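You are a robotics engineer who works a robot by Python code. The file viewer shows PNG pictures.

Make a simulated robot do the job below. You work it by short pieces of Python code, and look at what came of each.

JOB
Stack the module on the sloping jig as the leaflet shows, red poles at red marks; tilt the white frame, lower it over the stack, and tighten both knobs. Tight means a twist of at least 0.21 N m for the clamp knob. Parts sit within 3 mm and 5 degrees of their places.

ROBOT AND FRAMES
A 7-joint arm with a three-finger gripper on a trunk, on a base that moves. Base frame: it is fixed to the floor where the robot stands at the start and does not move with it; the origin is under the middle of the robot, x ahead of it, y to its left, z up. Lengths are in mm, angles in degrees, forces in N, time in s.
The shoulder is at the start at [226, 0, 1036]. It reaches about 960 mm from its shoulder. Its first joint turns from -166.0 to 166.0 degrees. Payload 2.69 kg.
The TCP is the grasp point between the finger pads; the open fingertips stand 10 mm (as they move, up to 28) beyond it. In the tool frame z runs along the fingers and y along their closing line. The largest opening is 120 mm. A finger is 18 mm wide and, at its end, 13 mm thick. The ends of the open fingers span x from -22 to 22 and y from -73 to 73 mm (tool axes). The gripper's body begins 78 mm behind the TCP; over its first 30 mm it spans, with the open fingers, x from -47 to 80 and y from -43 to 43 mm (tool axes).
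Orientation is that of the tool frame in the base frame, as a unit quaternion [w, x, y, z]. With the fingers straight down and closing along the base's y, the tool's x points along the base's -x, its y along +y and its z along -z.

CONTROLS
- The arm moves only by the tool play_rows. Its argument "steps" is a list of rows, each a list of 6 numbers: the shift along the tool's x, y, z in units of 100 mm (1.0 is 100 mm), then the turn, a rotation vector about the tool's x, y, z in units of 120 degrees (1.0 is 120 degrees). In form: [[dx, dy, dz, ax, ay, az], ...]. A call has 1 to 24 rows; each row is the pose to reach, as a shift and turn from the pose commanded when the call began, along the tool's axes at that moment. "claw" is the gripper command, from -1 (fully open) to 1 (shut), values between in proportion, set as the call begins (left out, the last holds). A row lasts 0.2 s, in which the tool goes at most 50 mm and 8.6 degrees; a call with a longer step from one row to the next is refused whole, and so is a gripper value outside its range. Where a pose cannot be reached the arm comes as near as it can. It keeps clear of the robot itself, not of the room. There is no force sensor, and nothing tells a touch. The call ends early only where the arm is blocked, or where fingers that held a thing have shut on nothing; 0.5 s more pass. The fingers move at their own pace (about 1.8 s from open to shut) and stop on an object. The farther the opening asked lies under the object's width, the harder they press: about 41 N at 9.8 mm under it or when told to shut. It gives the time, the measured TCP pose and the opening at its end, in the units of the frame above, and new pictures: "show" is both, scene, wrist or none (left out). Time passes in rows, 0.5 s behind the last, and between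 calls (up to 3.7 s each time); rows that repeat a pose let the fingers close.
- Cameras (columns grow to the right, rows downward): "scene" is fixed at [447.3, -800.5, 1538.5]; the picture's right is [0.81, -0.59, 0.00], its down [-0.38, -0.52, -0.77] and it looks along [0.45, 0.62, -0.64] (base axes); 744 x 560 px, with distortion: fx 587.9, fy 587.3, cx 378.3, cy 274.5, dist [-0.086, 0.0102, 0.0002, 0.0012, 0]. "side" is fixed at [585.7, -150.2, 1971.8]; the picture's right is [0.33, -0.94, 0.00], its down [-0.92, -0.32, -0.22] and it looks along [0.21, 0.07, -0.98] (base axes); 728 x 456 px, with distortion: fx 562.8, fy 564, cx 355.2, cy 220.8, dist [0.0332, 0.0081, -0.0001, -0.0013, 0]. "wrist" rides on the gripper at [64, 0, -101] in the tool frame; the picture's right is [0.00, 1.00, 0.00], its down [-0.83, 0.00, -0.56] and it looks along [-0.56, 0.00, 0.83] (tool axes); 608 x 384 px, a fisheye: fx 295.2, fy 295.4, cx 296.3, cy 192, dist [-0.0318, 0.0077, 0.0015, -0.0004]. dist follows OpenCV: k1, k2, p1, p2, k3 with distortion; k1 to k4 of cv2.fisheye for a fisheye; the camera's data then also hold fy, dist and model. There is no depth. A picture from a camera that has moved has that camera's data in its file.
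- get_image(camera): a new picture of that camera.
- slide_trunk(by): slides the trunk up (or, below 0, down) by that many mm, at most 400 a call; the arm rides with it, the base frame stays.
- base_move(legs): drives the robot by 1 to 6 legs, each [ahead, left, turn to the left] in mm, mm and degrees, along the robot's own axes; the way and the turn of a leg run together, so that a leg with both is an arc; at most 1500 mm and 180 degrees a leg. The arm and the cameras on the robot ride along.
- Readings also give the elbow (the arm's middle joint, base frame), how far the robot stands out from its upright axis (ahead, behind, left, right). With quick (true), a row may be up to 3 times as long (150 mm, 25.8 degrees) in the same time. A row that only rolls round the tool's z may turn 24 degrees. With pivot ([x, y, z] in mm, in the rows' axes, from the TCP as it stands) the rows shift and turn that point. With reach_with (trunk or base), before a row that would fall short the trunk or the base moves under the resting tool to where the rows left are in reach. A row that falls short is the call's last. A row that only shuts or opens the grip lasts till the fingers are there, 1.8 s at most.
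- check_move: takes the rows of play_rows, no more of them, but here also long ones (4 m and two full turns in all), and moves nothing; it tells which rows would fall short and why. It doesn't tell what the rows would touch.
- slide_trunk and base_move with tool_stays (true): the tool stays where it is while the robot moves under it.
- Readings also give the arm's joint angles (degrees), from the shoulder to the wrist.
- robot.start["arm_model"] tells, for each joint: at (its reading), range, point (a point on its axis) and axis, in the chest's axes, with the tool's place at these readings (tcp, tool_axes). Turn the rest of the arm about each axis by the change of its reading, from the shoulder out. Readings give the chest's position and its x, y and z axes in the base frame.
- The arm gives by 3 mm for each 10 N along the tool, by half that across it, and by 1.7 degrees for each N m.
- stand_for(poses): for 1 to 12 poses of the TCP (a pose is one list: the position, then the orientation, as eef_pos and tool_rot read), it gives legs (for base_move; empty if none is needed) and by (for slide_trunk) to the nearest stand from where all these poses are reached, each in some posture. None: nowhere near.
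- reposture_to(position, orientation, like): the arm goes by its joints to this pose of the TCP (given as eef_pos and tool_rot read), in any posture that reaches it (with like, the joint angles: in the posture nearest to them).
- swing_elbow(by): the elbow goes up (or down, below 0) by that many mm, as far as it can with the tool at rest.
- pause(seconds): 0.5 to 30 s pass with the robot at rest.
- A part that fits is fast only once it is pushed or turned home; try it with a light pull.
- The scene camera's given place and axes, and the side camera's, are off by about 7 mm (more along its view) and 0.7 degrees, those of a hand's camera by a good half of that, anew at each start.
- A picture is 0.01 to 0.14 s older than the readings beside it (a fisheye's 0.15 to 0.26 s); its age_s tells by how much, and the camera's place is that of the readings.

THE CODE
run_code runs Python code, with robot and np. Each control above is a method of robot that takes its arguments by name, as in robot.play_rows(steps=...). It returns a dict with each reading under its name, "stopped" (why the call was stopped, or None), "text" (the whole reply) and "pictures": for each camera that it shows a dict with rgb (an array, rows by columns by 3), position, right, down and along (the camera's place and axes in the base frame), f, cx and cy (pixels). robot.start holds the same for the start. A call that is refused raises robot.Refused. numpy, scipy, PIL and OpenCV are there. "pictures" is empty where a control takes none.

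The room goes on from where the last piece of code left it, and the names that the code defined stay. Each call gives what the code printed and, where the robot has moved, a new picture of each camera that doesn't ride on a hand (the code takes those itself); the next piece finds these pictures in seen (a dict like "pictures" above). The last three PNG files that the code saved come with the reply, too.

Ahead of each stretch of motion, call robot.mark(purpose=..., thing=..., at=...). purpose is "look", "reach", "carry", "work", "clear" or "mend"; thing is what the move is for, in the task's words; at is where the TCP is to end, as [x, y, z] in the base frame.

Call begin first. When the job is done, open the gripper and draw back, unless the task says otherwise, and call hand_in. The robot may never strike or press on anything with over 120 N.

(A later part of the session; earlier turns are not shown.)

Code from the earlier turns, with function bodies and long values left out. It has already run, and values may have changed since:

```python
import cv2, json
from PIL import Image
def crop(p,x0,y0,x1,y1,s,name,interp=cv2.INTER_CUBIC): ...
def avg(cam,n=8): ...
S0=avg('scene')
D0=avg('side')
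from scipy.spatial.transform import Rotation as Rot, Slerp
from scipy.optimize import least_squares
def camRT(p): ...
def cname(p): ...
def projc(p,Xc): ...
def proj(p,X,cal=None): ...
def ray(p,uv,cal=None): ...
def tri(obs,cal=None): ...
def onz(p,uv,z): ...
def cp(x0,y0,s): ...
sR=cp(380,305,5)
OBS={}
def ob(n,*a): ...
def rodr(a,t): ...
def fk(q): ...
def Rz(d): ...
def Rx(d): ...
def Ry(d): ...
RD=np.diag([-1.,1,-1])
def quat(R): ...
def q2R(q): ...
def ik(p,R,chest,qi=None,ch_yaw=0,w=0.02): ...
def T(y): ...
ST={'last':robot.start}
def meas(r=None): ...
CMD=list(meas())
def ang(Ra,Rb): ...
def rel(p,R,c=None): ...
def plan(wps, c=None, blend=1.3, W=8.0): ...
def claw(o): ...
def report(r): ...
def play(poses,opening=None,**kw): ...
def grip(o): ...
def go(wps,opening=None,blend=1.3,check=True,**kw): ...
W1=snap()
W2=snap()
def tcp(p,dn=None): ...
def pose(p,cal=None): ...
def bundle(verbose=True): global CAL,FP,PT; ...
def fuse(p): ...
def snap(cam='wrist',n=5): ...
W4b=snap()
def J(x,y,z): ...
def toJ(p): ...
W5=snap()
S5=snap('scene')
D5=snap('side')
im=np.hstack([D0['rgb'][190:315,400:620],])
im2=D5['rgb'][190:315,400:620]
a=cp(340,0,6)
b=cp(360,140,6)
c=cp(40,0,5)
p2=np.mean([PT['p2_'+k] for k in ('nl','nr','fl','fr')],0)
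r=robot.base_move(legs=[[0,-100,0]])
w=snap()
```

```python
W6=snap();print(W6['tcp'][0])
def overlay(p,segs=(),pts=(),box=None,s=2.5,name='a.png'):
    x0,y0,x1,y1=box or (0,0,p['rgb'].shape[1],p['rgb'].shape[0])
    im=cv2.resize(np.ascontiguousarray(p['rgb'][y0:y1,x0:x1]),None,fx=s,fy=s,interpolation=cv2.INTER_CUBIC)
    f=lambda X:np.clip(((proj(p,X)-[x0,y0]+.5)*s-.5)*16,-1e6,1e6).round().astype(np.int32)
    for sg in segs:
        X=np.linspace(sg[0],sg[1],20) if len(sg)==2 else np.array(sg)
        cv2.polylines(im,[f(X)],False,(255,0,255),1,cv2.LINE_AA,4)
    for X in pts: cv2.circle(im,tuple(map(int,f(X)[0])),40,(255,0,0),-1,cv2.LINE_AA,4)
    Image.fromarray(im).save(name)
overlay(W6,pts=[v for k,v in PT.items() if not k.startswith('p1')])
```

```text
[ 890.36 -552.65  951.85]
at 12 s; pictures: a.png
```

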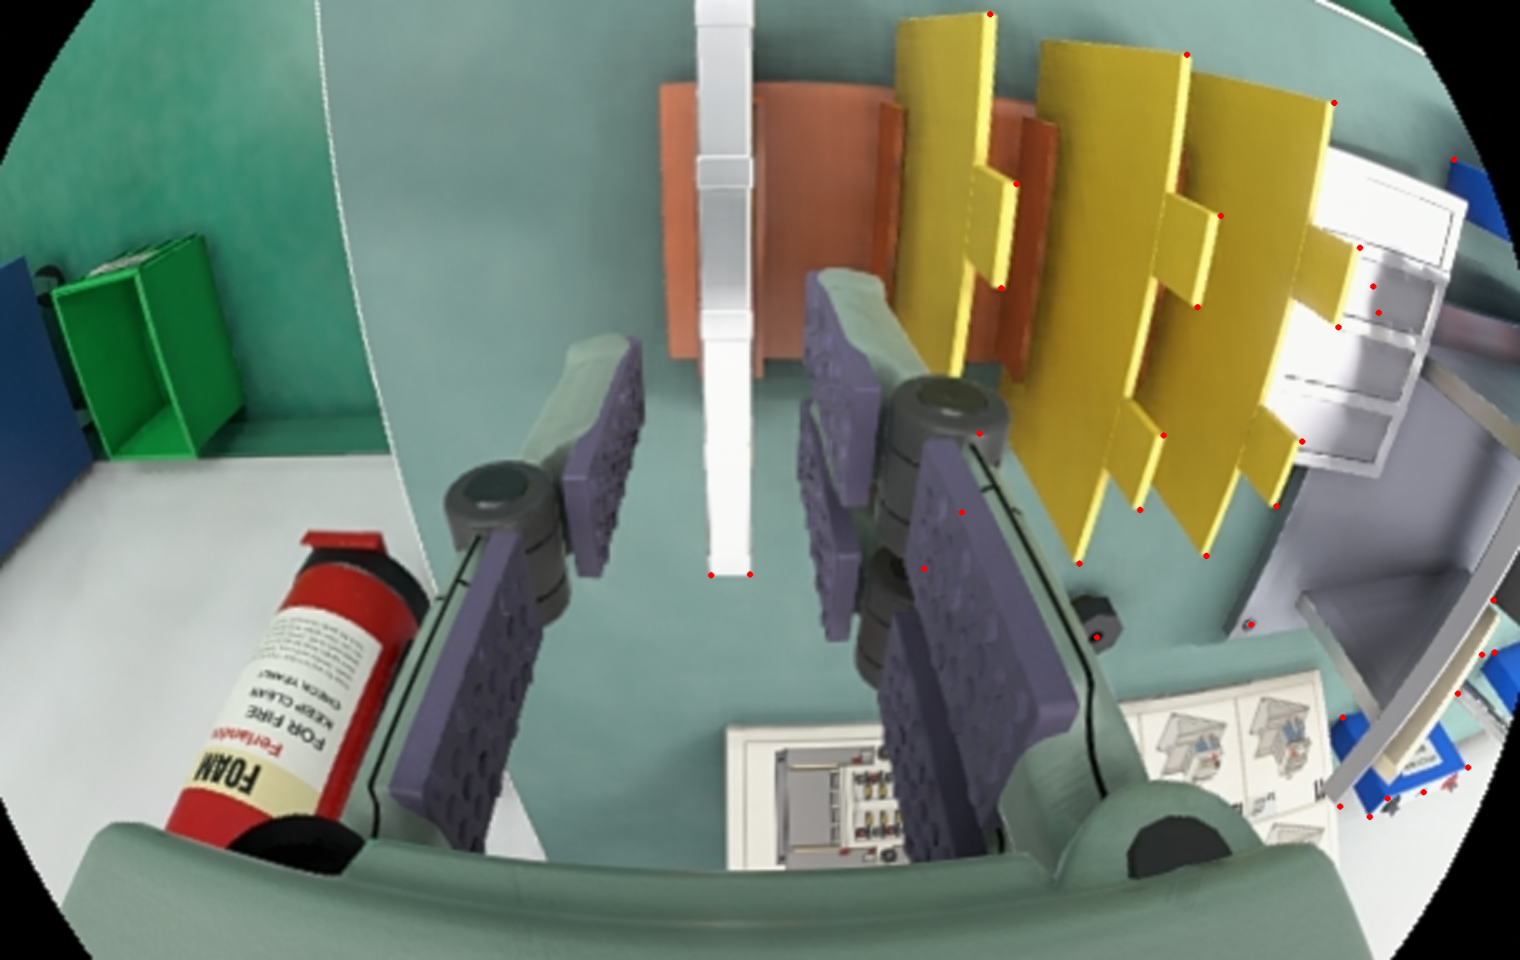

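```python
go([([p2[0]+.3,p2[1]+.3,893.5],T(8.33),25)],blend=1.8)
grip(0)
W7=snap()
robot.mark(purpose='carry',thing='end plate',at=list(J(0,-6,90)))
go([([p2[0]+.3,p2[1]+.3,904],T(8.33),6)])
W8=snap()
r=robot.pause(seconds=1.0);report(r)
W9=snap()
print(W7['tcp'][0],W9['tcp'][0])
crop(np.hstack([w['rgb'][0:300,220:370] for w in (W7,W8,W9)]),0,0,450,300,3.5,'a.png')
```

```text
t 13.5 stop None pos [ 891.1 -550.7  894.4] err [-0.17  1.11  0.9 ] rot err [ 0.01 -0.11  0.18] open 30.0 q [13.5, 96.2, 84.6, 52.6, -91.5, -98.0, -74.5] elb [716.6, -237.5, 1076.7] chest [276.9, -122.4, 1036.3]
t 14.5 stop None pos [ 890.8 -550.7  894.5] err [-0.47  1.11  1.  ] rot err [ 0.12 -0.11  0.07] open 11.9 q [13.4, 96.2, 84.5, 52.6, -91.5, -98.0, -74.6] elb [716.6, -237.5, 1076.7] chest [276.9, -122.4, 1036.3]
t 15.7 stop None pos [ 890.9 -552.8  905.9] err [-0.37 -0.99  1.9 ] rot err [ 0.01 -0.11  0.18] open 11.9 q [13.9, 96.9, 84.0, 51.8, -91.6, -99.0, -74.2] elb [715.3, -238.1, 1084.3] chest [277.1, -122.5, 1036.2]
t 16.7 stop None pos [ 891.1 -552.8  905.4] err [-0.17 -0.99  1.4 ] rot err [ 0.01 -0.11  0.18] open 11.9 q [13.8, 96.9, 84.0, 51.8, -91.6, -98.9, -74.2] elb [715.3, -238.1, 1084.3] chest [277.1, -122.6, 1036.2]
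[ 890.78 -551.17  894.8 ] [ 891.24 -552.44  904.73]
at 17 s; pictures: scene, side, a.png
```

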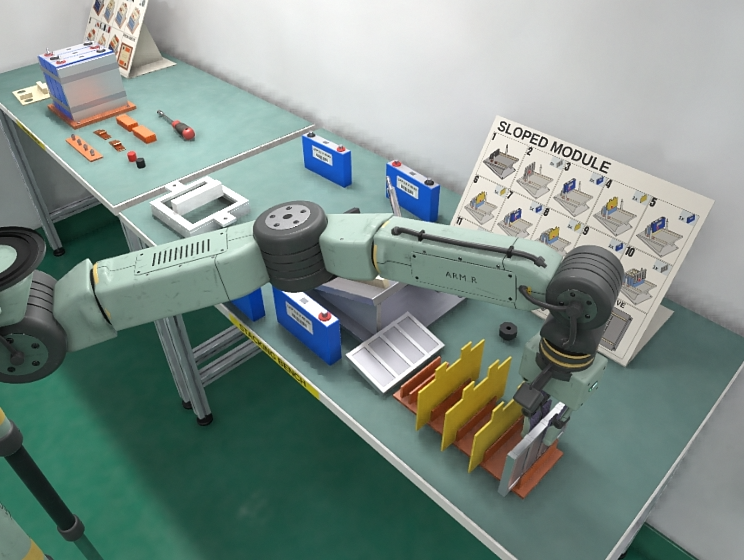

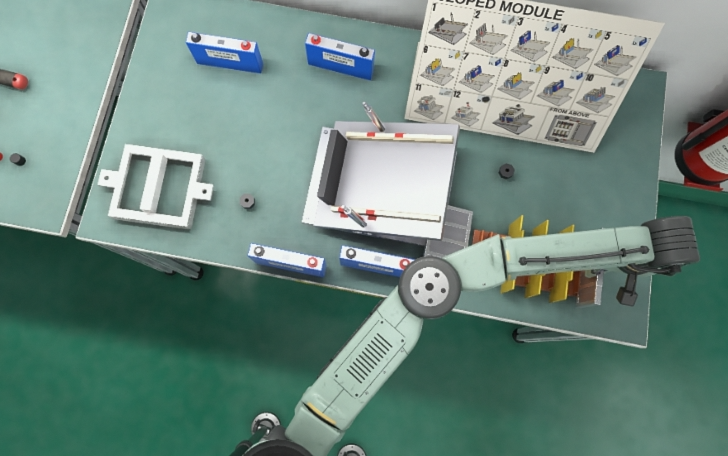

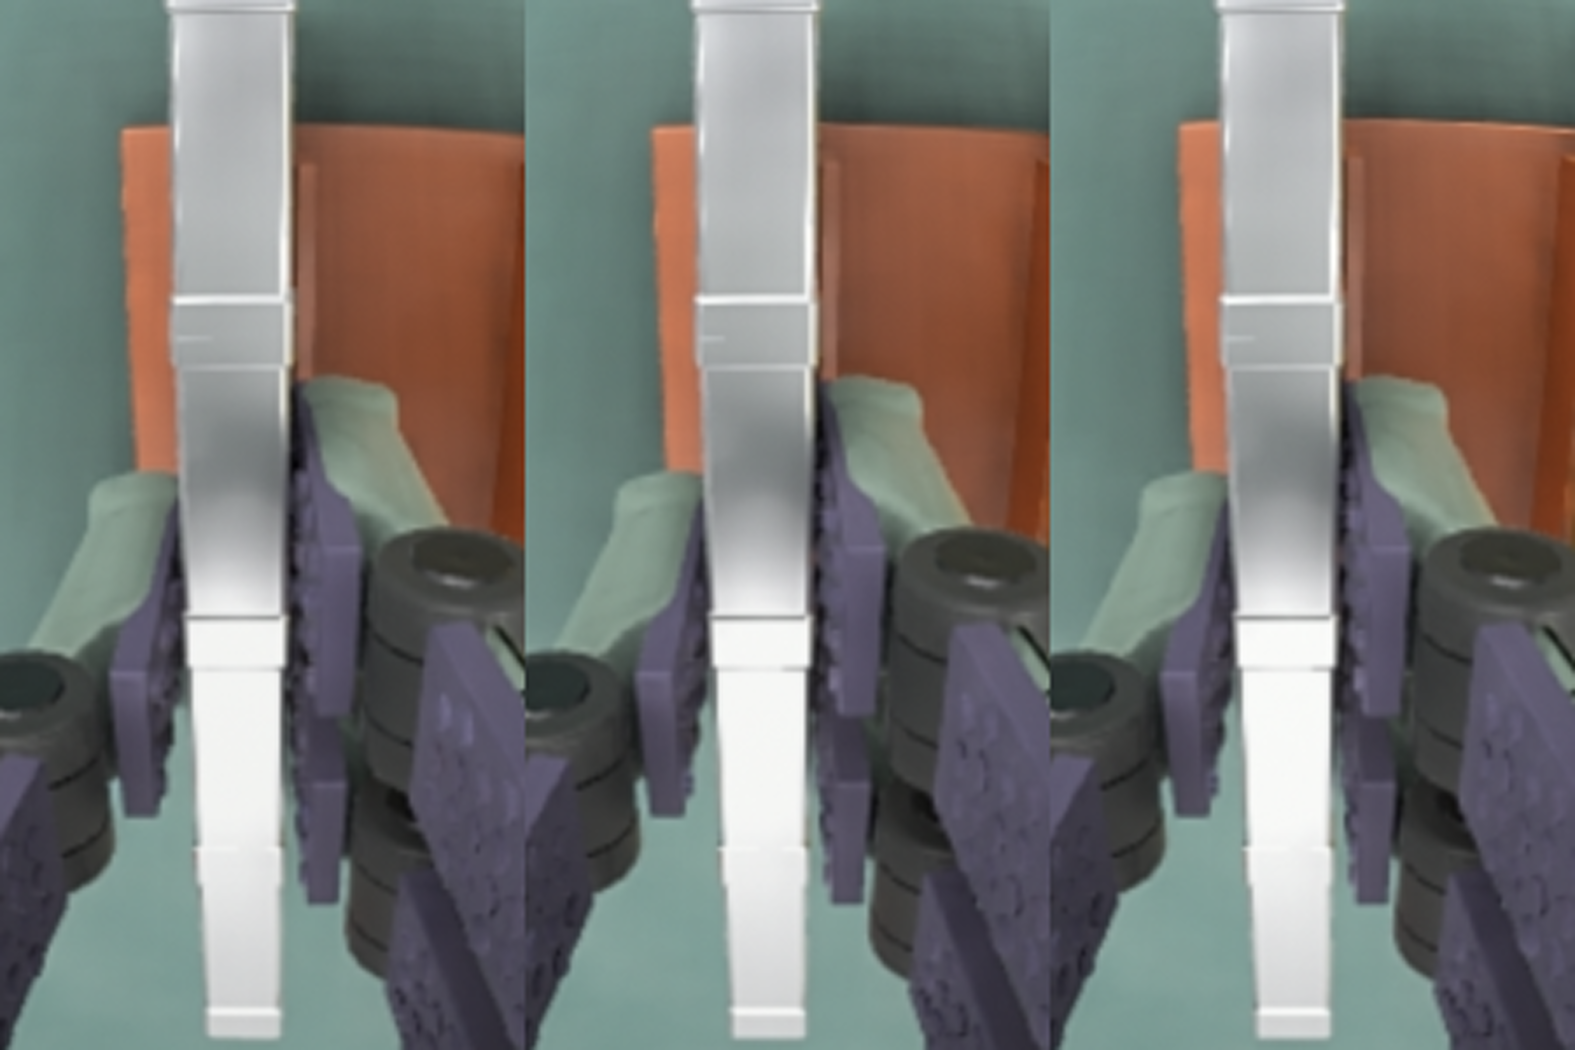

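```python
def projT(p,Xt):
    t,R=tcp(p);return proj(p,t+np.atleast_2d(Xt)@R.T)
xs=np.array([68,38.5,32.5,3,-3,-74]);vs=(np.array([8,300,367,617,668,1037])+.5)/3.5-.5
s=least_squares(lambda v:projT(W9,np.c_[xs+v[0],0*xs,v[1]+xs*np.radians(v[2])])[:,1]-vs,[0,0,0]);print(s.x,s.fun)
JA,JS=8.55,21.2
RJ=Rz(JA)@Rx(-JS);OJ=np.array([916.9,-17.2,849.2])
for n in ['postF','postN','m1','m2','m4','m3','deckNH','deckFH','deckNL','wallFT','wallNT','wallFB','railNo','railNob']: print(n,toJ(PT[n]))
go([([891.3,-551.8,935],T(8.33),16),([891,-550,1022],T(8.33),32),([905,-450,1058],T(8.33),36),([948,-220,1066],Rz(JA)@Rx(-6)@RD,40),(J(0,-60,160),RJ@RD,38),(J(0,-20,90+30),RJ@RD,22)],blend=2)
```

```text
[-0.62  1.12  0.18] [-0.26  1.41 -1.12  0.74 -0.92  0.16]
postF [103.32 -70.52 111.18]
postN [-103.18  -70.5   111.6 ]
m1 [-82.28 -26.73  15.43]
m2 [ 81.57 -55.47  15.13]
m4 [  81.8  -116.42   15.11]
m3 [-82.27 -85.44  14.37]
deckNH [-117.71 -229.6    -2.21]
deckFH [ 116.11 -228.76    0.08]
deckNL [-117.68   39.07   -1.8 ]
wallFT [71.22  1.7  55.91]
wallNT [-73.01  -0.37  57.28]
wallFB [69.77 -0.16  0.16]
railNo [ -86.15 -224.61   13.83]
railNob [ -85.83 -223.5    -1.22]
t 22.0 stop None pos [913.3   7.1 966.8] err [ 0.08 -0.17 -1.51] rot err [-0.3   0.07  0.03] open 11.9 q [-61.9, 92.0, 69.7, 82.9, -107.9, -99.3, -34.4] elb [572.9, 179.7, 1063.3] chest [276.2, -121.4, 1037.4]
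at 22 s; pictures: scene, side
```

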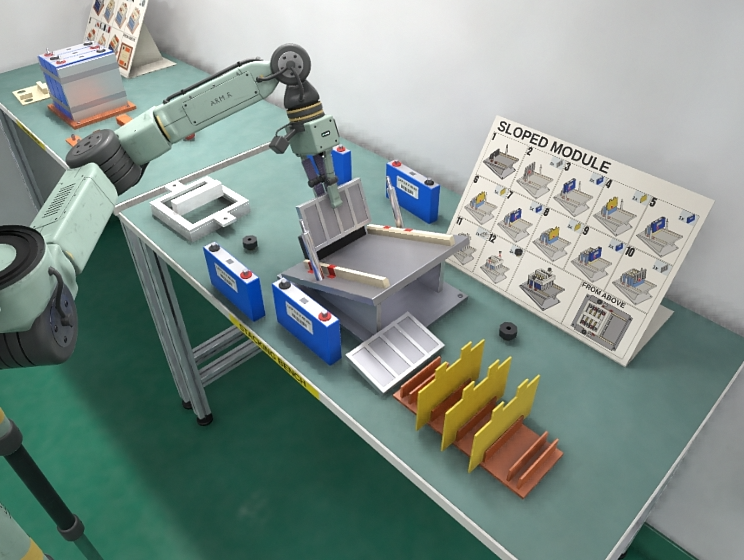

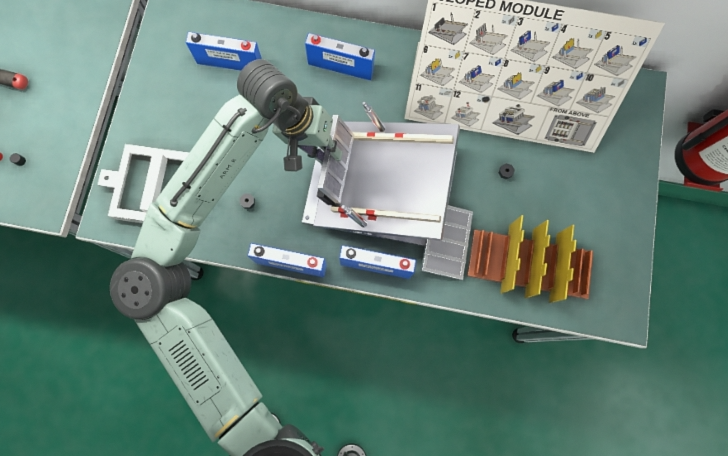

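```python
W10=snap();S10=snap('scene');D10=snap('side');print(toJ(W10['tcp'][0]))
overlay(W10,pts=[v for k,v in PT.items() if not k.startswith('p1')])
crop(W10,20,0,330,200,5,'b.png');crop(W10,20,150,330,350,5,'c.png')
```

```text
[  0.14 -20.16 119.04]
at 22 s; pictures: a.png, b.png, c.png
```

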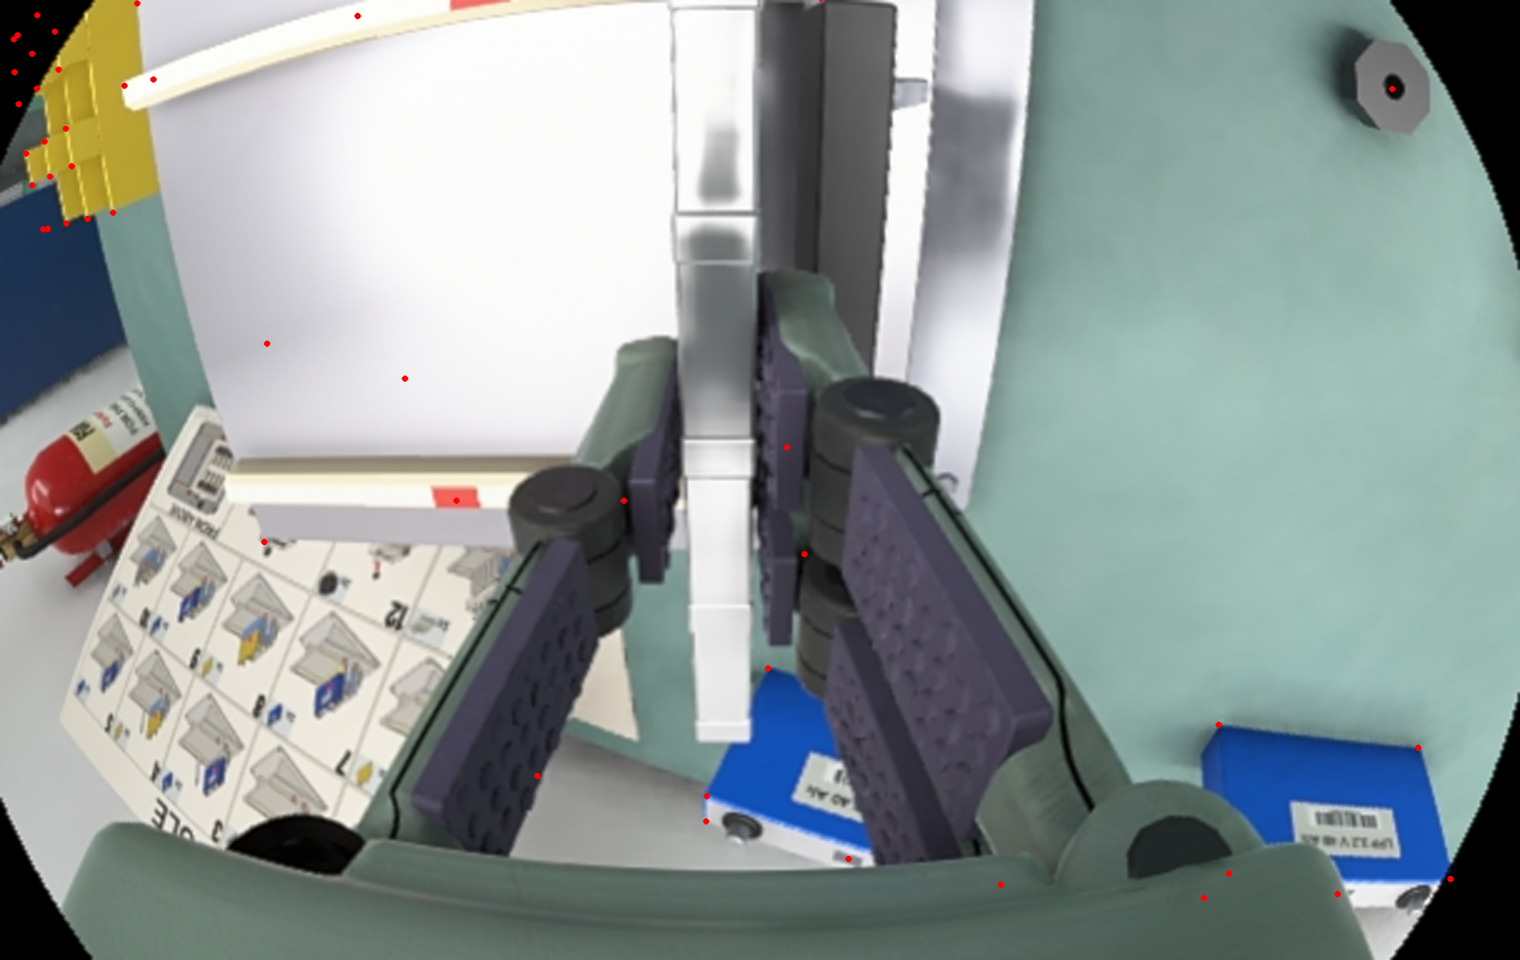

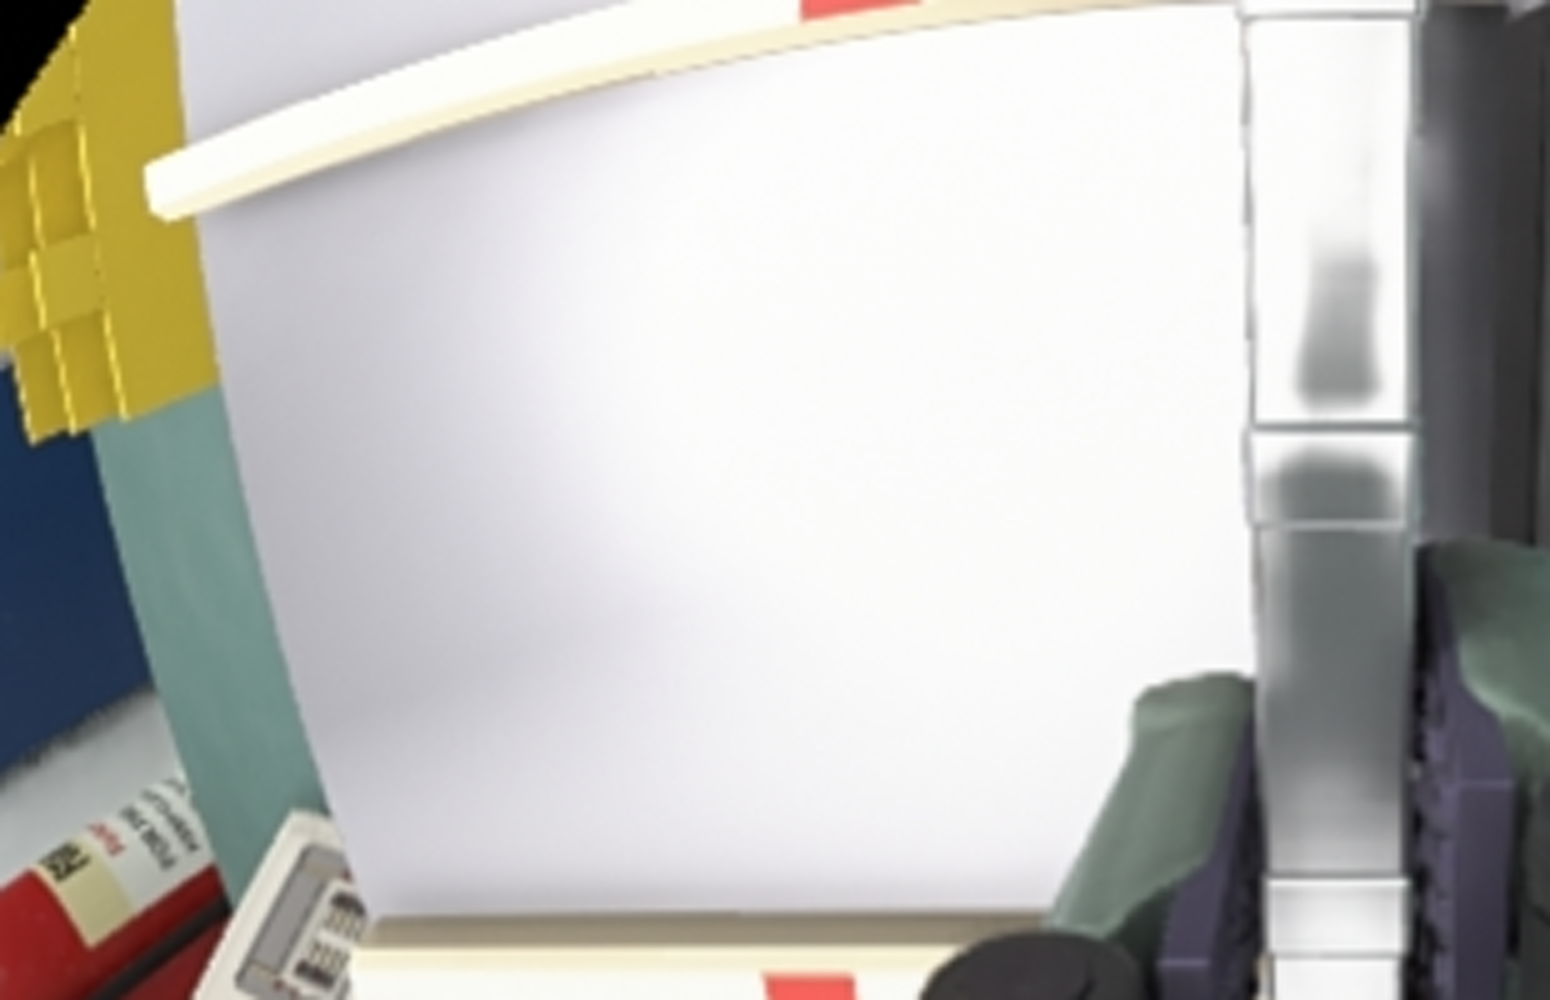

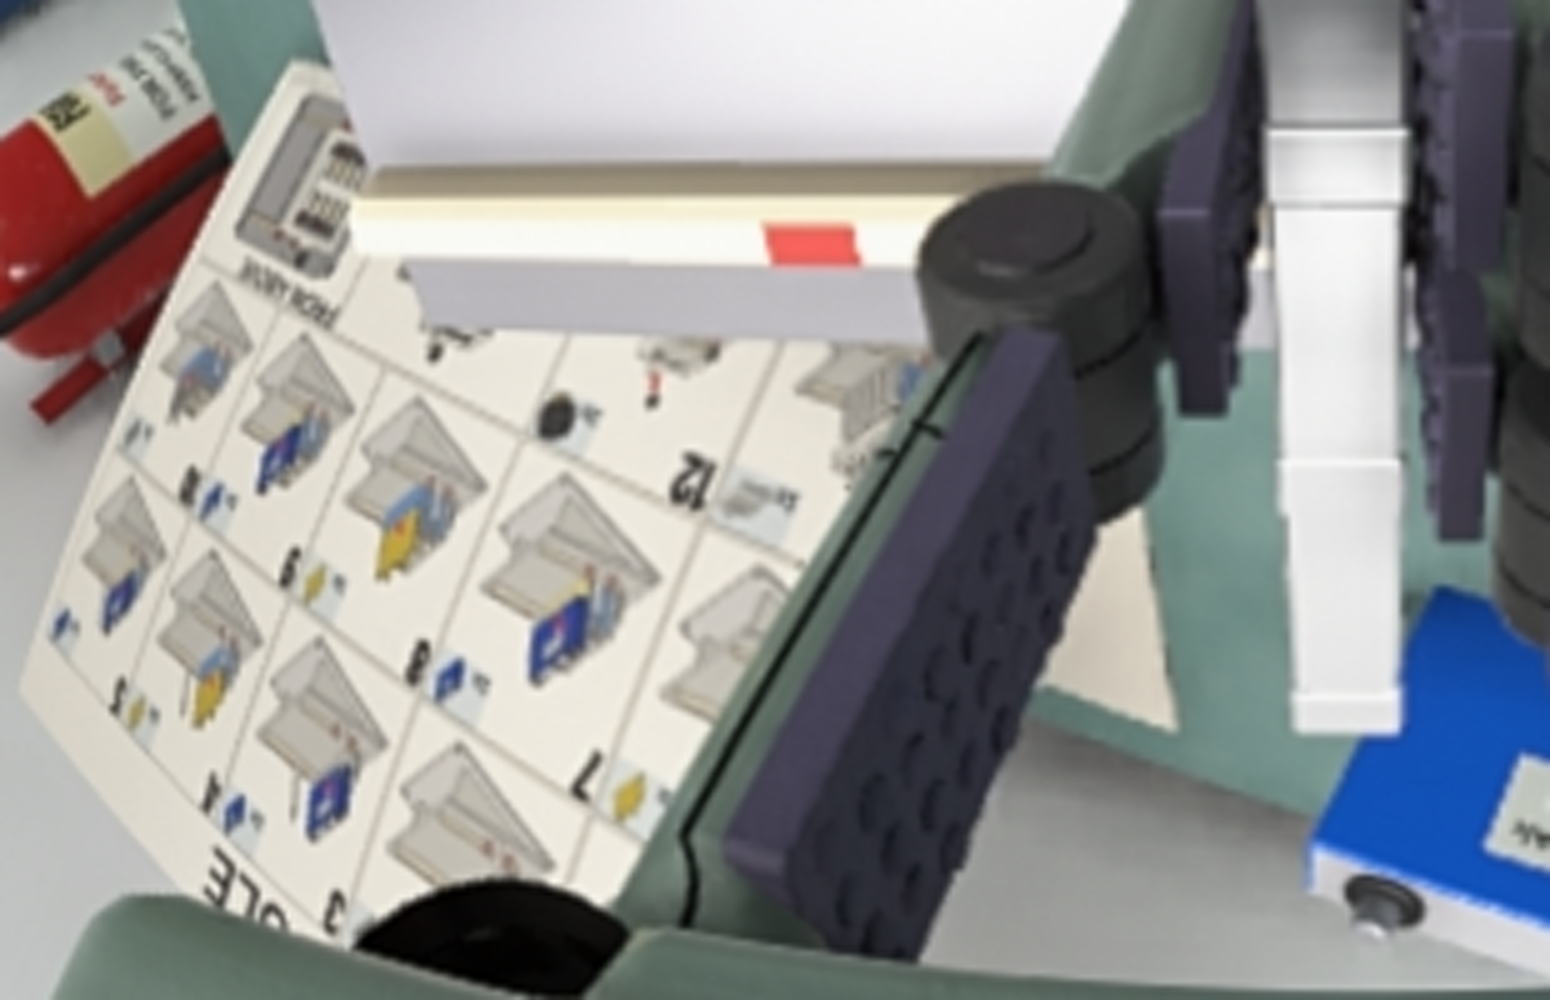

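```python
from scipy.ndimage import map_coordinates, gaussian_filter1d
f=cp(0,0,2.5);c=cp(20,150,5);b=cp(20,0,5)
for n,u in [('m4',c(812,245)),('deckFH',c(426,322)),('B_nrb',c(1436,586)),('k1',f(1394,87)),('A_nrb',f(1220,726)),('A_nlb',f(1421,748)),('railNo',b(143,167)),('s1_f',b(125,421)),('s2_f',b(74,435)),('s3_f',b(33,446))]: ob(n,(W10,u))
bundle(False)
def find_edge(p,X,rng=2.5,thr=4):
    uv=proj(p,X);tg=np.gradient(uv,axis=0);tg/=np.linalg.norm(tg,axis=1)[:,None];nr=np.c_[-tg[:,1],tg[:,0]]
    ss=np.arange(-rng-1,rng+1.01,.125);im=p['rgb'].astype(float);H,Wd=im.shape[:2];out=[]
    for i in range(len(uv)):
        if not(2<uv[i,0]<Wd-3 and 2<uv[i,1]<H-3): continue
        pr=0
        for k in (-1,0,1):
            q=uv[i]+ss[:,None]*nr[i]+k*tg[i]
            pr=pr+np.array([map_coordinates(im[:,:,ch],[q[:,1],q[:,0]],order=1,mode='nearest') for ch in range(3)])/3
        g=np.linalg.norm(gaussian_filter1d(pr,4,axis=1,order=1),axis=0)*8
        g=g[8:-8];j=g.argmax()
        if 0<j<len(g)-1 and g[j]>thr: out.append((i,uv[i]+ss[8+j]*nr[i],nr[i]))
    if not out: return np.zeros(0,int),np.zeros((0,2)),np.zeros((0,2))
    return np.array([o[0] for o in out]),np.array([o[1] for o in out]),np.array([o[2] for o in out])
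def edgefit(model,v0,sig,rngs=(3,2,1.5),verbose=True):
    # model(v) -> list of (name, picture, Nx3 points)
    v=np.array(v0,float)
    for rng in rngs:
        E=[find_edge(p,X,rng) for n,p,X in model(v)]
        def parts(v): return [((proj(p,X[e[0]])-e[1])*e[2]).sum(1) for (n,p,X),e in zip(model(v),E)]
        s=least_squares(lambda v:np.r_[np.concatenate(parts(v))/.4,(v-v0)/np.array(sig)],v,loss='soft_l1');v=s.x
    if verbose: print('; '.join(f"{n}:{len(r)} {r.mean():.2f}±{r.std():.2f}" for (n,p,X),r in zip(model(v),parts(v)) if len(r)))
    print('fit',v,'sd',np.sqrt(np.diag(np.linalg.inv(s.jac.T@s.jac))))
    return v
def seg(A,B,n=12): return np.linspace(np.array(A,float),np.array(B,float),n)
def jigmodel(v):
    R=Rz(v[3])@Rx(-v[4]);O=v[:3];ri,ro,h,wh,ww,dw,dh,wt=v[5:13]
    L=[]
    def e(n,p,A,B): L.append((n,p,O+seg(A,B)@R.T))
    for n,p,y0,y1 in [('10',W10,-210,-85),('5',W5,-150,-15),('2',W2,-135,-15),('S',S0,-210,-15),('D',D0,-210,-15),('1',W1,-215,-120)]:
        e('Fin'+n,p,(ri,y0,0),(ri,y1,0));e('Fout'+n,p,(ro,y0,h),(ro,min(y1,-95) if n=='10' else y1,h))
    e('Nin10',W10,(-ri,-190,0),(-ri,-55,0))
    e('Nout10',W10,(-ro,-215,h),(-ro,-130,h));e('Nout2',W2,(-ro,-215,h),(-ro,-100,h));e('NoutS',S0,(-ro,-215,h),(-ro,-100,h))
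    for n,p in [('5',W5),('2',W2),('S',S0),('D',D0)]:
        e('wfoot'+n,p,(-45,0,0),(65,0,0));e('wfar'+n,p,(ww,0,8),(ww,0,50))
        if n!='2': e('wtop'+n,p,(-45,0,wh),(65,0,wh))
        e('wback'+n,p,(-45,wt,wh),(65,wt,wh))
        e('dnear'+n,p,(-dw,-220,0),(-dw,-70,0))
    for n,p in [('5',W5),('2',W2)]: e('wnear'+n,p,(-ww,0,22),(-ww,0,52))
    e('wtop10',W10,(-68,0,wh),(-15,0,wh));e('wback10',W10,(-68,wt,wh),(10,wt,wh))
    e('dhigh10',W10,(-65,-dh,0),(65,-dh,0));e('dfar10',W10,(dw,-190,0),(dw,-115,0));e('dfarD',D0,(dw,-100,0),(dw,20,0))
    e('dhigh5',W5,(-105,-dh,0),(0,-dh,0));e('dhigh2',W2,(-105,-dh,0),(-20,-dh,0))
    return L
VJ=edgefit(jigmodel,np.r_[OJ,JA,JS,75.5,86,15,57,72,117,229,12],[3,3,3,1,1,2,2,2,2,2,2,3,2])
overlay(W10,[X for n,p,X in jigmodel(VJ) if p is W10]);overlay(W5,[X for n,p,X in jigmodel(VJ) if p is W5],box=(330,0,608,260),s=5,name='b.png')
```

```text
dn [-0.38  0.58  0.01  0.07  0.13  0.08]
dn [-0.2  -0.39 -0.    0.05  0.01 -0.06]
dn [ 0.36 -0.16  0.3   0.04 -0.09  0.02]
dn [ 0.21 -0.11 -0.01 -0.06 -0.03 -0.04]
dn [ 0.32  0.02 -0.21 -0.08 -0.02 -0.01]
{'scene': array([-0.38,  1.25, -0.28,  0.43, -0.27, -0.09]), 'side': array([ 5.09,  5.18,  2.59,  0.19,  0.38, -0.4 ]), 'wrist': array([ 2.99,  0.24,  4.57, -0.08,  0.25, -0.08])} [ 9.54 28.26  0.09  0.98] 136.74571239702414 699 [1.15 1.01 1.27 0.05 0.07 0.07 2.26 2.59 1.47 0.13 0.11 0.07 0.23 0.34 0.78 0.07 0.06 0.07 0.49 0.6  0.24 0.01]
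Fin10:12 0.10±0.23; Fout10:12 -0.16±0.40; Fin5:12 -0.04±0.07; Fout5:11 0.10±0.42; Fin2:12 -0.05±0.06; Fout2:9 0.18±0.08; FinS:12 -0.06±0.09; FoutS:11 -0.14±0.14; FinD:9 -0.07±0.13; FoutD:12 -0.23±0.22; Fin1:12 -0.10±0.07; Fout1:6 -0.02±0.19; Nin10:11 -0.11±0.77; Nout10:12 -0.14±0.16; Nout2:12 -0.02±0.15; NoutS:12 0.13±0.10; wfoot5:12 -0.15±0.09; wfar5:12 0.01±0.06; wtop5:12 -0.18±0.06; wback5:12 0.36±0.09; dnear5:12 0.11±0.09; wfoot2:12 0.04±0.07; wfar2:12 0.08±0.06; wback2:12 -0.60±0.51; dnear2:12 -0.05±0.36; wfootS:12 0.05±0.06; wfarS:12 0.15±0.09; wtopS:11 0.01±0.05; wbackS:12 0.37±0.34; dnearS:12 0.07±0.11; wfootD:12 -0.19±0.08; wfarD:12 0.12±0.07; wtopD:12 -0.13±0.09; wbackD:12 0.07±0.08; dnearD:12 -0.31±0.15; wnear5:12 -0.22±0.13; wnear2:12 1.03±0.05; wtop10:12 0.02±0.08; wback10:12 -0.09±0.27; dhigh10:12 -0.09±0.20; dfar10:12 -0.01±0.35; dfarD:11 0.10±0.20; dhigh5:11 0.28±0.26; dhigh2:12 -0.22±0.19
fit [914.98 -16.48 848.11   8.8   20.88  74.89  85.85  16.71  56.57  72.71 117.26 230.55  14.89] sd [0.07 0.07 0.09 0.03 0.03 0.11 0.07 0.11 0.15 0.11 0.08 0.12 0.1 ]
at 22 s; pictures: a.png, b.png
```

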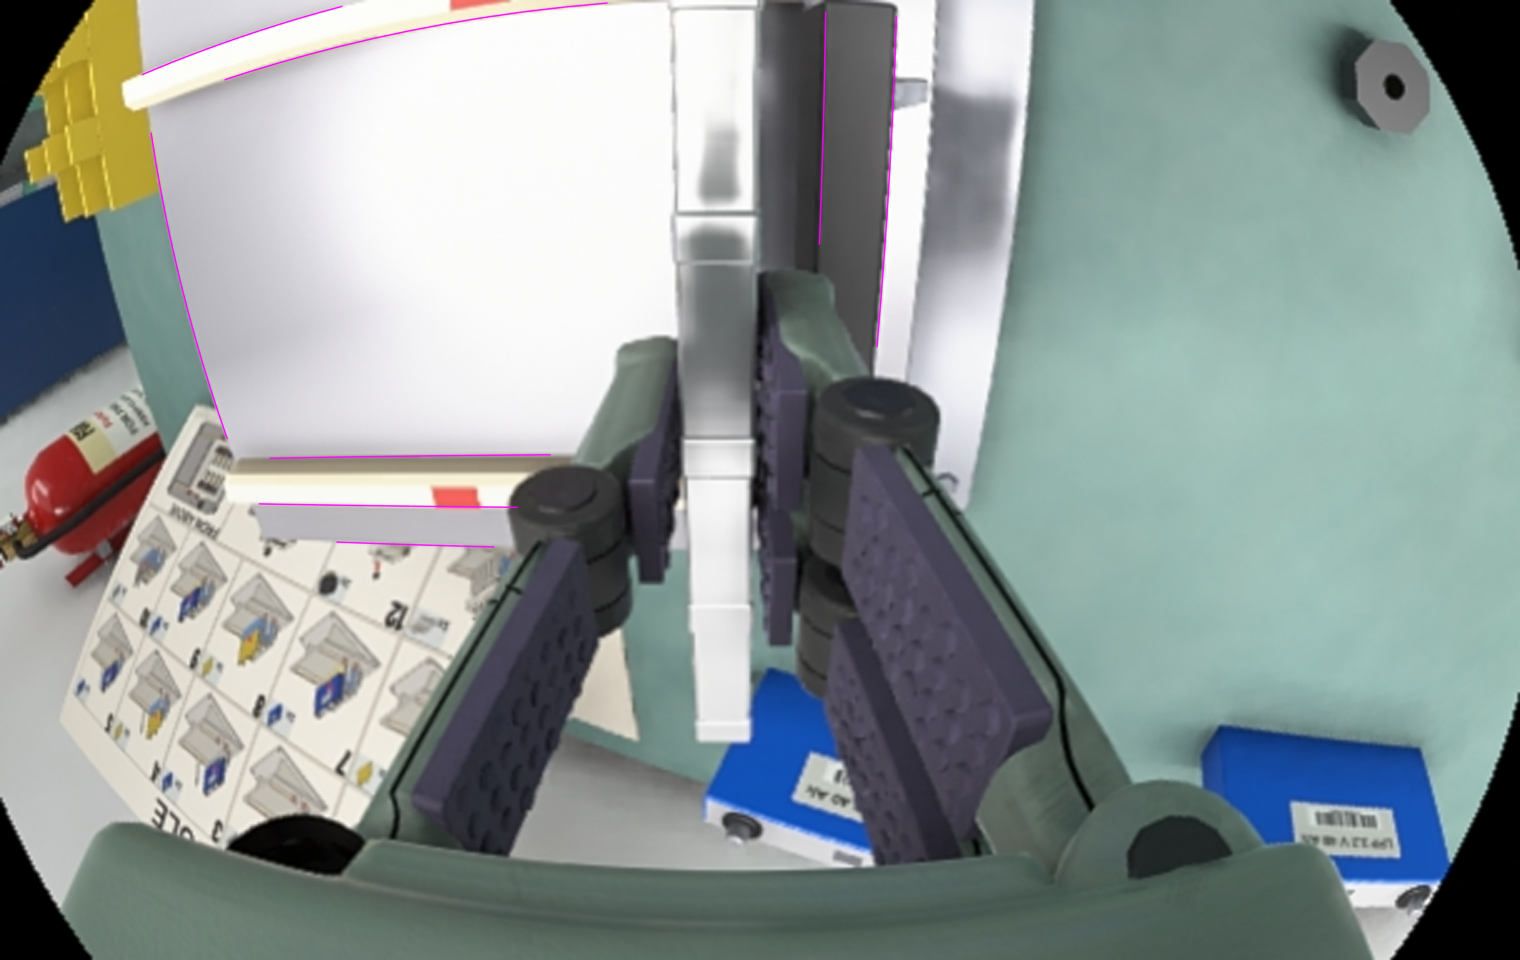

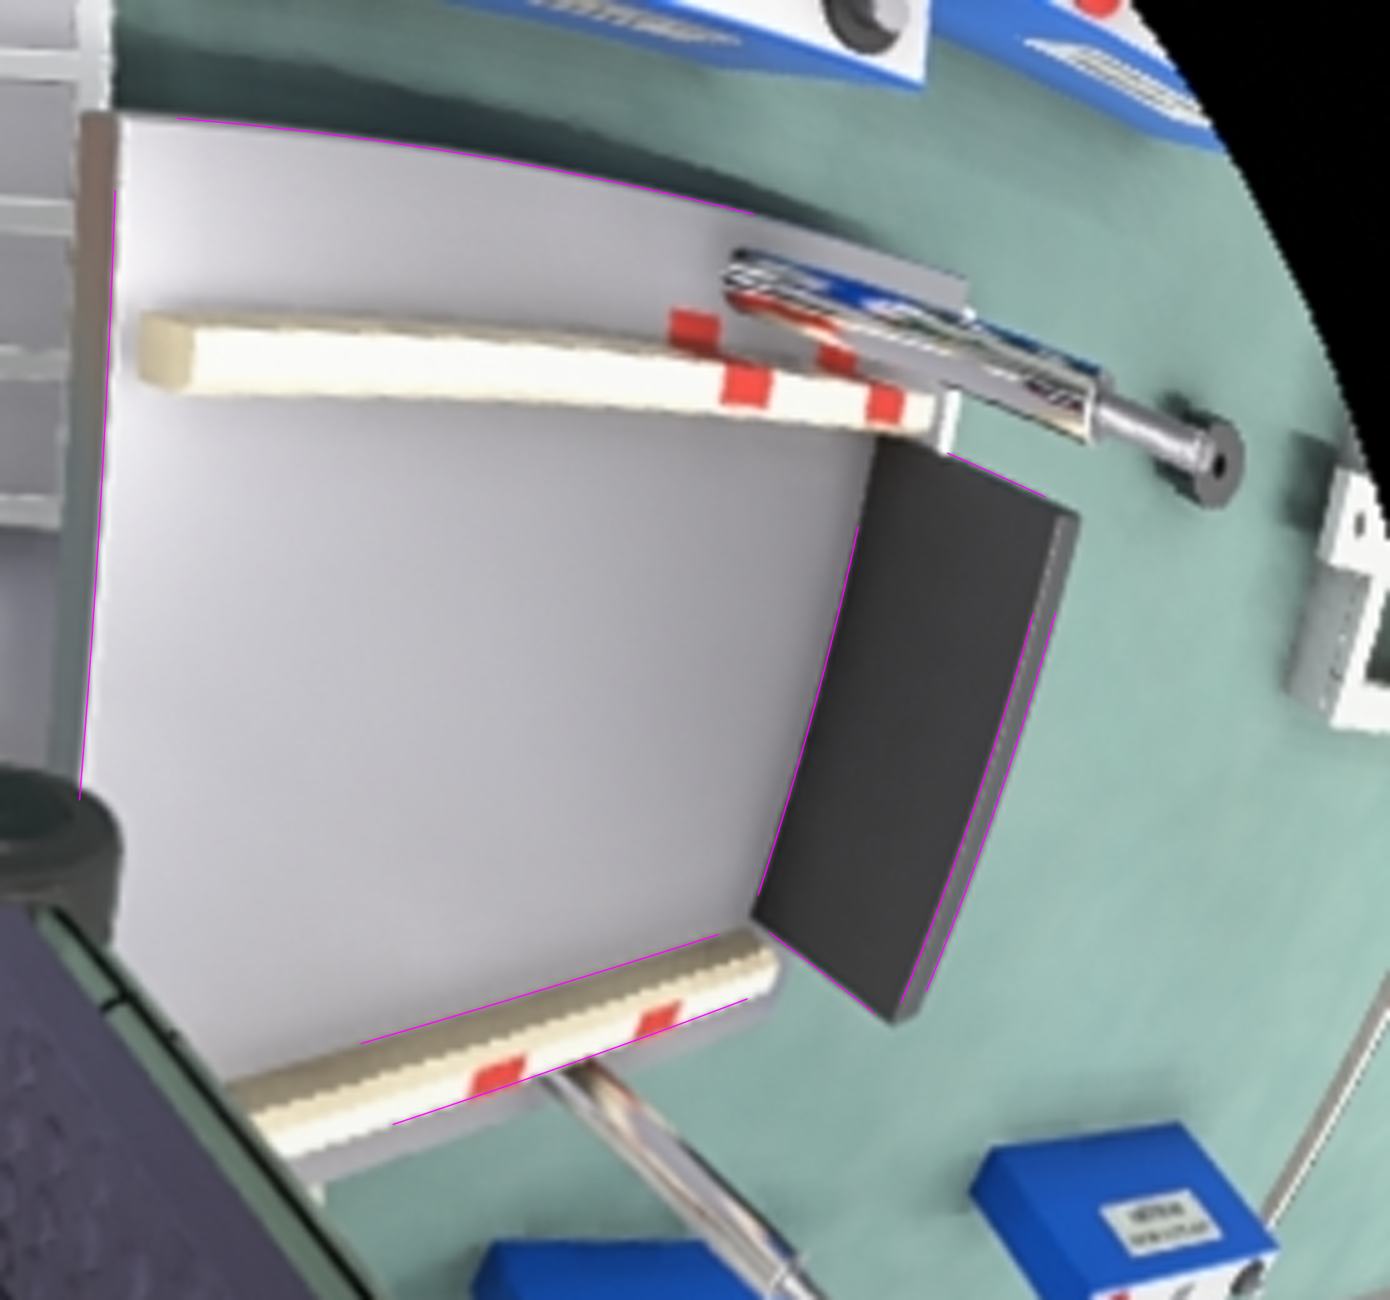

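```python
OJ=VJ[:3].copy();JA,JS=VJ[3:5];RJ=Rz(JA)@Rx(-JS)
for n in ['postF','postN','m1','m2','m3','m4']: print(n,toJ(PT[n]))
t,R=tcp(W10);print('tcp',toJ(t),'cmd',toJ(CMD[0]),np.degrees(Rot.from_matrix((RJ@RD).T@R).as_rotvec()),np.degrees(Rot.from_matrix((RJ@RD).T@CMD[1]).as_rotvec()))
def pm(v):
    Rp=R@Rot.from_rotvec(np.radians(v[3:6])).as_matrix();O=t+R@v[:3];w,H=v[6:8];L=[]
    def e(n,p,A,B,k=12): L.append((n,p,O+seg(A,B,k)@Rp.T))
    e('bot',S10,(-65,-6,H),(55,-6,H));e('far',S10,(-w,-6,30),(-w,-6,80));e('top',S10,(30,6,0),(68,6,0));e('near',S10,(w,6,4),(w,6,40))
    e('wfar',W10,(-w,-4,0),(-w,4,0),6);e('wl',W10,(-70,-5.7,0),(-40,-5.7,0));e('wr',W10,(-70,5.7,0),(-40,5.7,0));e('wr2',W10,(42,5.7,0),(64,5.7,0));e('wrib',W10,(w-6,-4,0),(w-6,4,0),6)
    e('botD',D10,(-65,-6,H),(55,-6,H));e('farD',D10,(-w,-6,10),(-w,-6,80))
    return L
v=edgefit(pm,[-.6,0,1,0,0,0,74,90.5],[2,.5,2,.7,1,.5,1,2])
overlay(S10,[X for n,p,X in pm(v) if p is S10],box=(275,140,415,290),s=8)
```

```text
postF [104.28 -71.69 112.34]
postN [-102.01  -71.08  113.05]
m1 [-81.13 -27.96  16.78]
m2 [ 82.49 -57.02  16.34]
m3 [-81.29 -86.49  15.98]
m4 [  82.43 -117.84   16.47]
tcp [  2.35 -20.77 119.59] cmd [  1.89 -20.66 120.77] [0.15 0.17 0.19] [0.32 0.09 0.23]
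bot:11 -0.22±0.65; far:12 -0.23±0.20; top:12 0.32±0.55; near:11 -0.00±0.35; wfar:6 -0.24±0.05; wl:12 -0.50±0.57; wr:12 0.31±0.19; wr2:12 -0.05±0.39; botD:12 0.19±0.53; farD:10 -0.19±0.15
fit [ 1.23 -0.59  1.33 -1.58 -1.92 -0.38 73.16 88.96] sd [0.32 0.04 0.22 0.32 0.23 0.05 0.24 0.47]
at 22 s; pictures: a.png
```

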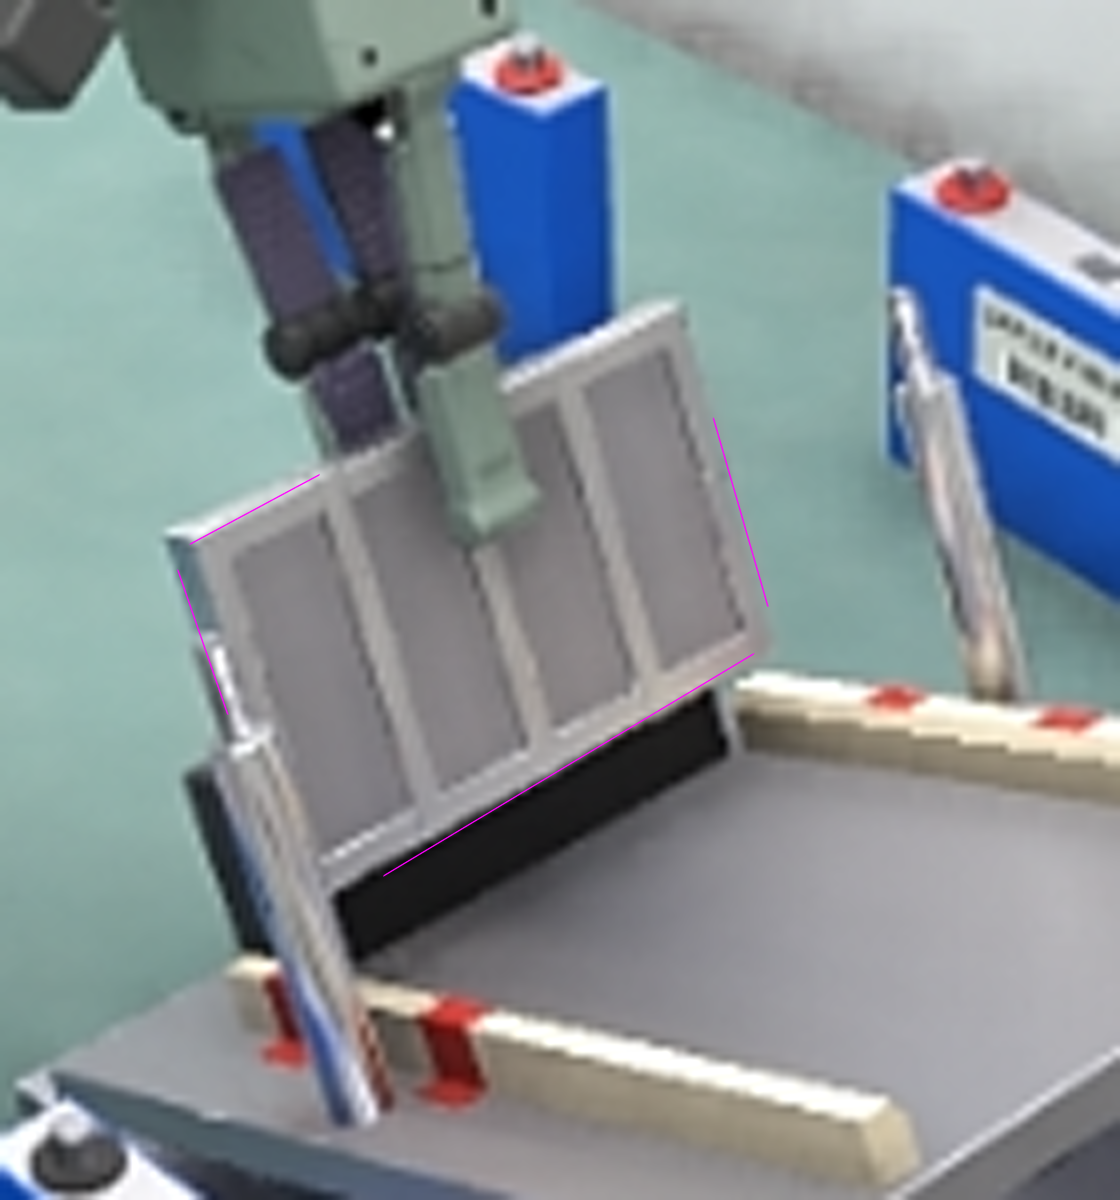

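```python
CMD[0]=CMD[0]+RJ@np.array([.4,-.1,-1.0])
RT=RJ@RD
go([([*J(-.8,-10,112)],RT,12),(J(-.8,-8.5,95),RT,10),(J(-.8,-6.3,91.2),RT,4)],blend=1.2)
w=snap();print(toJ(w['tcp'][0]))
```

```text
t 23.4 stop None pos [911.6  10.3 937. ] err [1.48 0.6  1.43] rot err [ 0.21 -0.55  0.15] open 11.9 q [-63.6, 88.9, 70.8, 85.7, -105.3, -97.2, -34.5] elb [564.3, 185.7, 1041.5] chest [276.4, -121.4, 1037.4]
[ 0.9  -6.81 92.85]
at 23 s; pictures: scene, side
```

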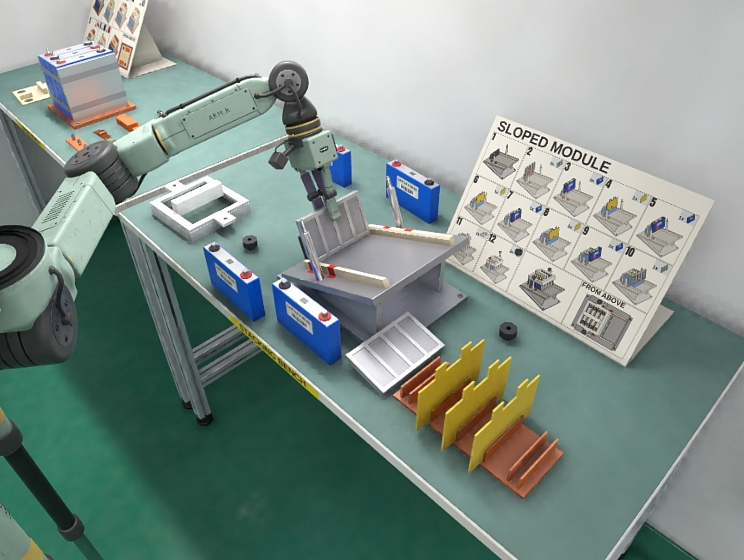

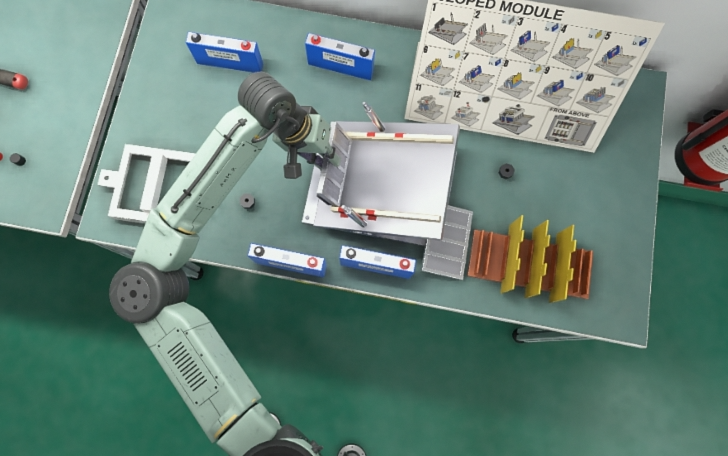

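```python
W11=snap();S11=snap('scene');D11=snap('side')
def boxJ(y0,y1,H=91,w=74,z0=0):
    P=[(x,y,z) for x in(-w,w) for y in(y0,y1) for z in(z0,H)]
    return [(J(*P[i]),J(*P[j])) for i in range(8) for j in range(i) if sum(a!=b for a,b in zip(P[i],P[j]))==1]
overlay(S11,boxJ(0,-12),box=(275,160,415,300),s=8);overlay(W11,boxJ(0,15,56.6,72.7),name='b.png',s=2);overlay(D11,boxJ(0,-12),box=(290,110,410,240),s=8,name='c.png')
```

```text
at 23 s; pictures: a.png, b.png, c.png
```

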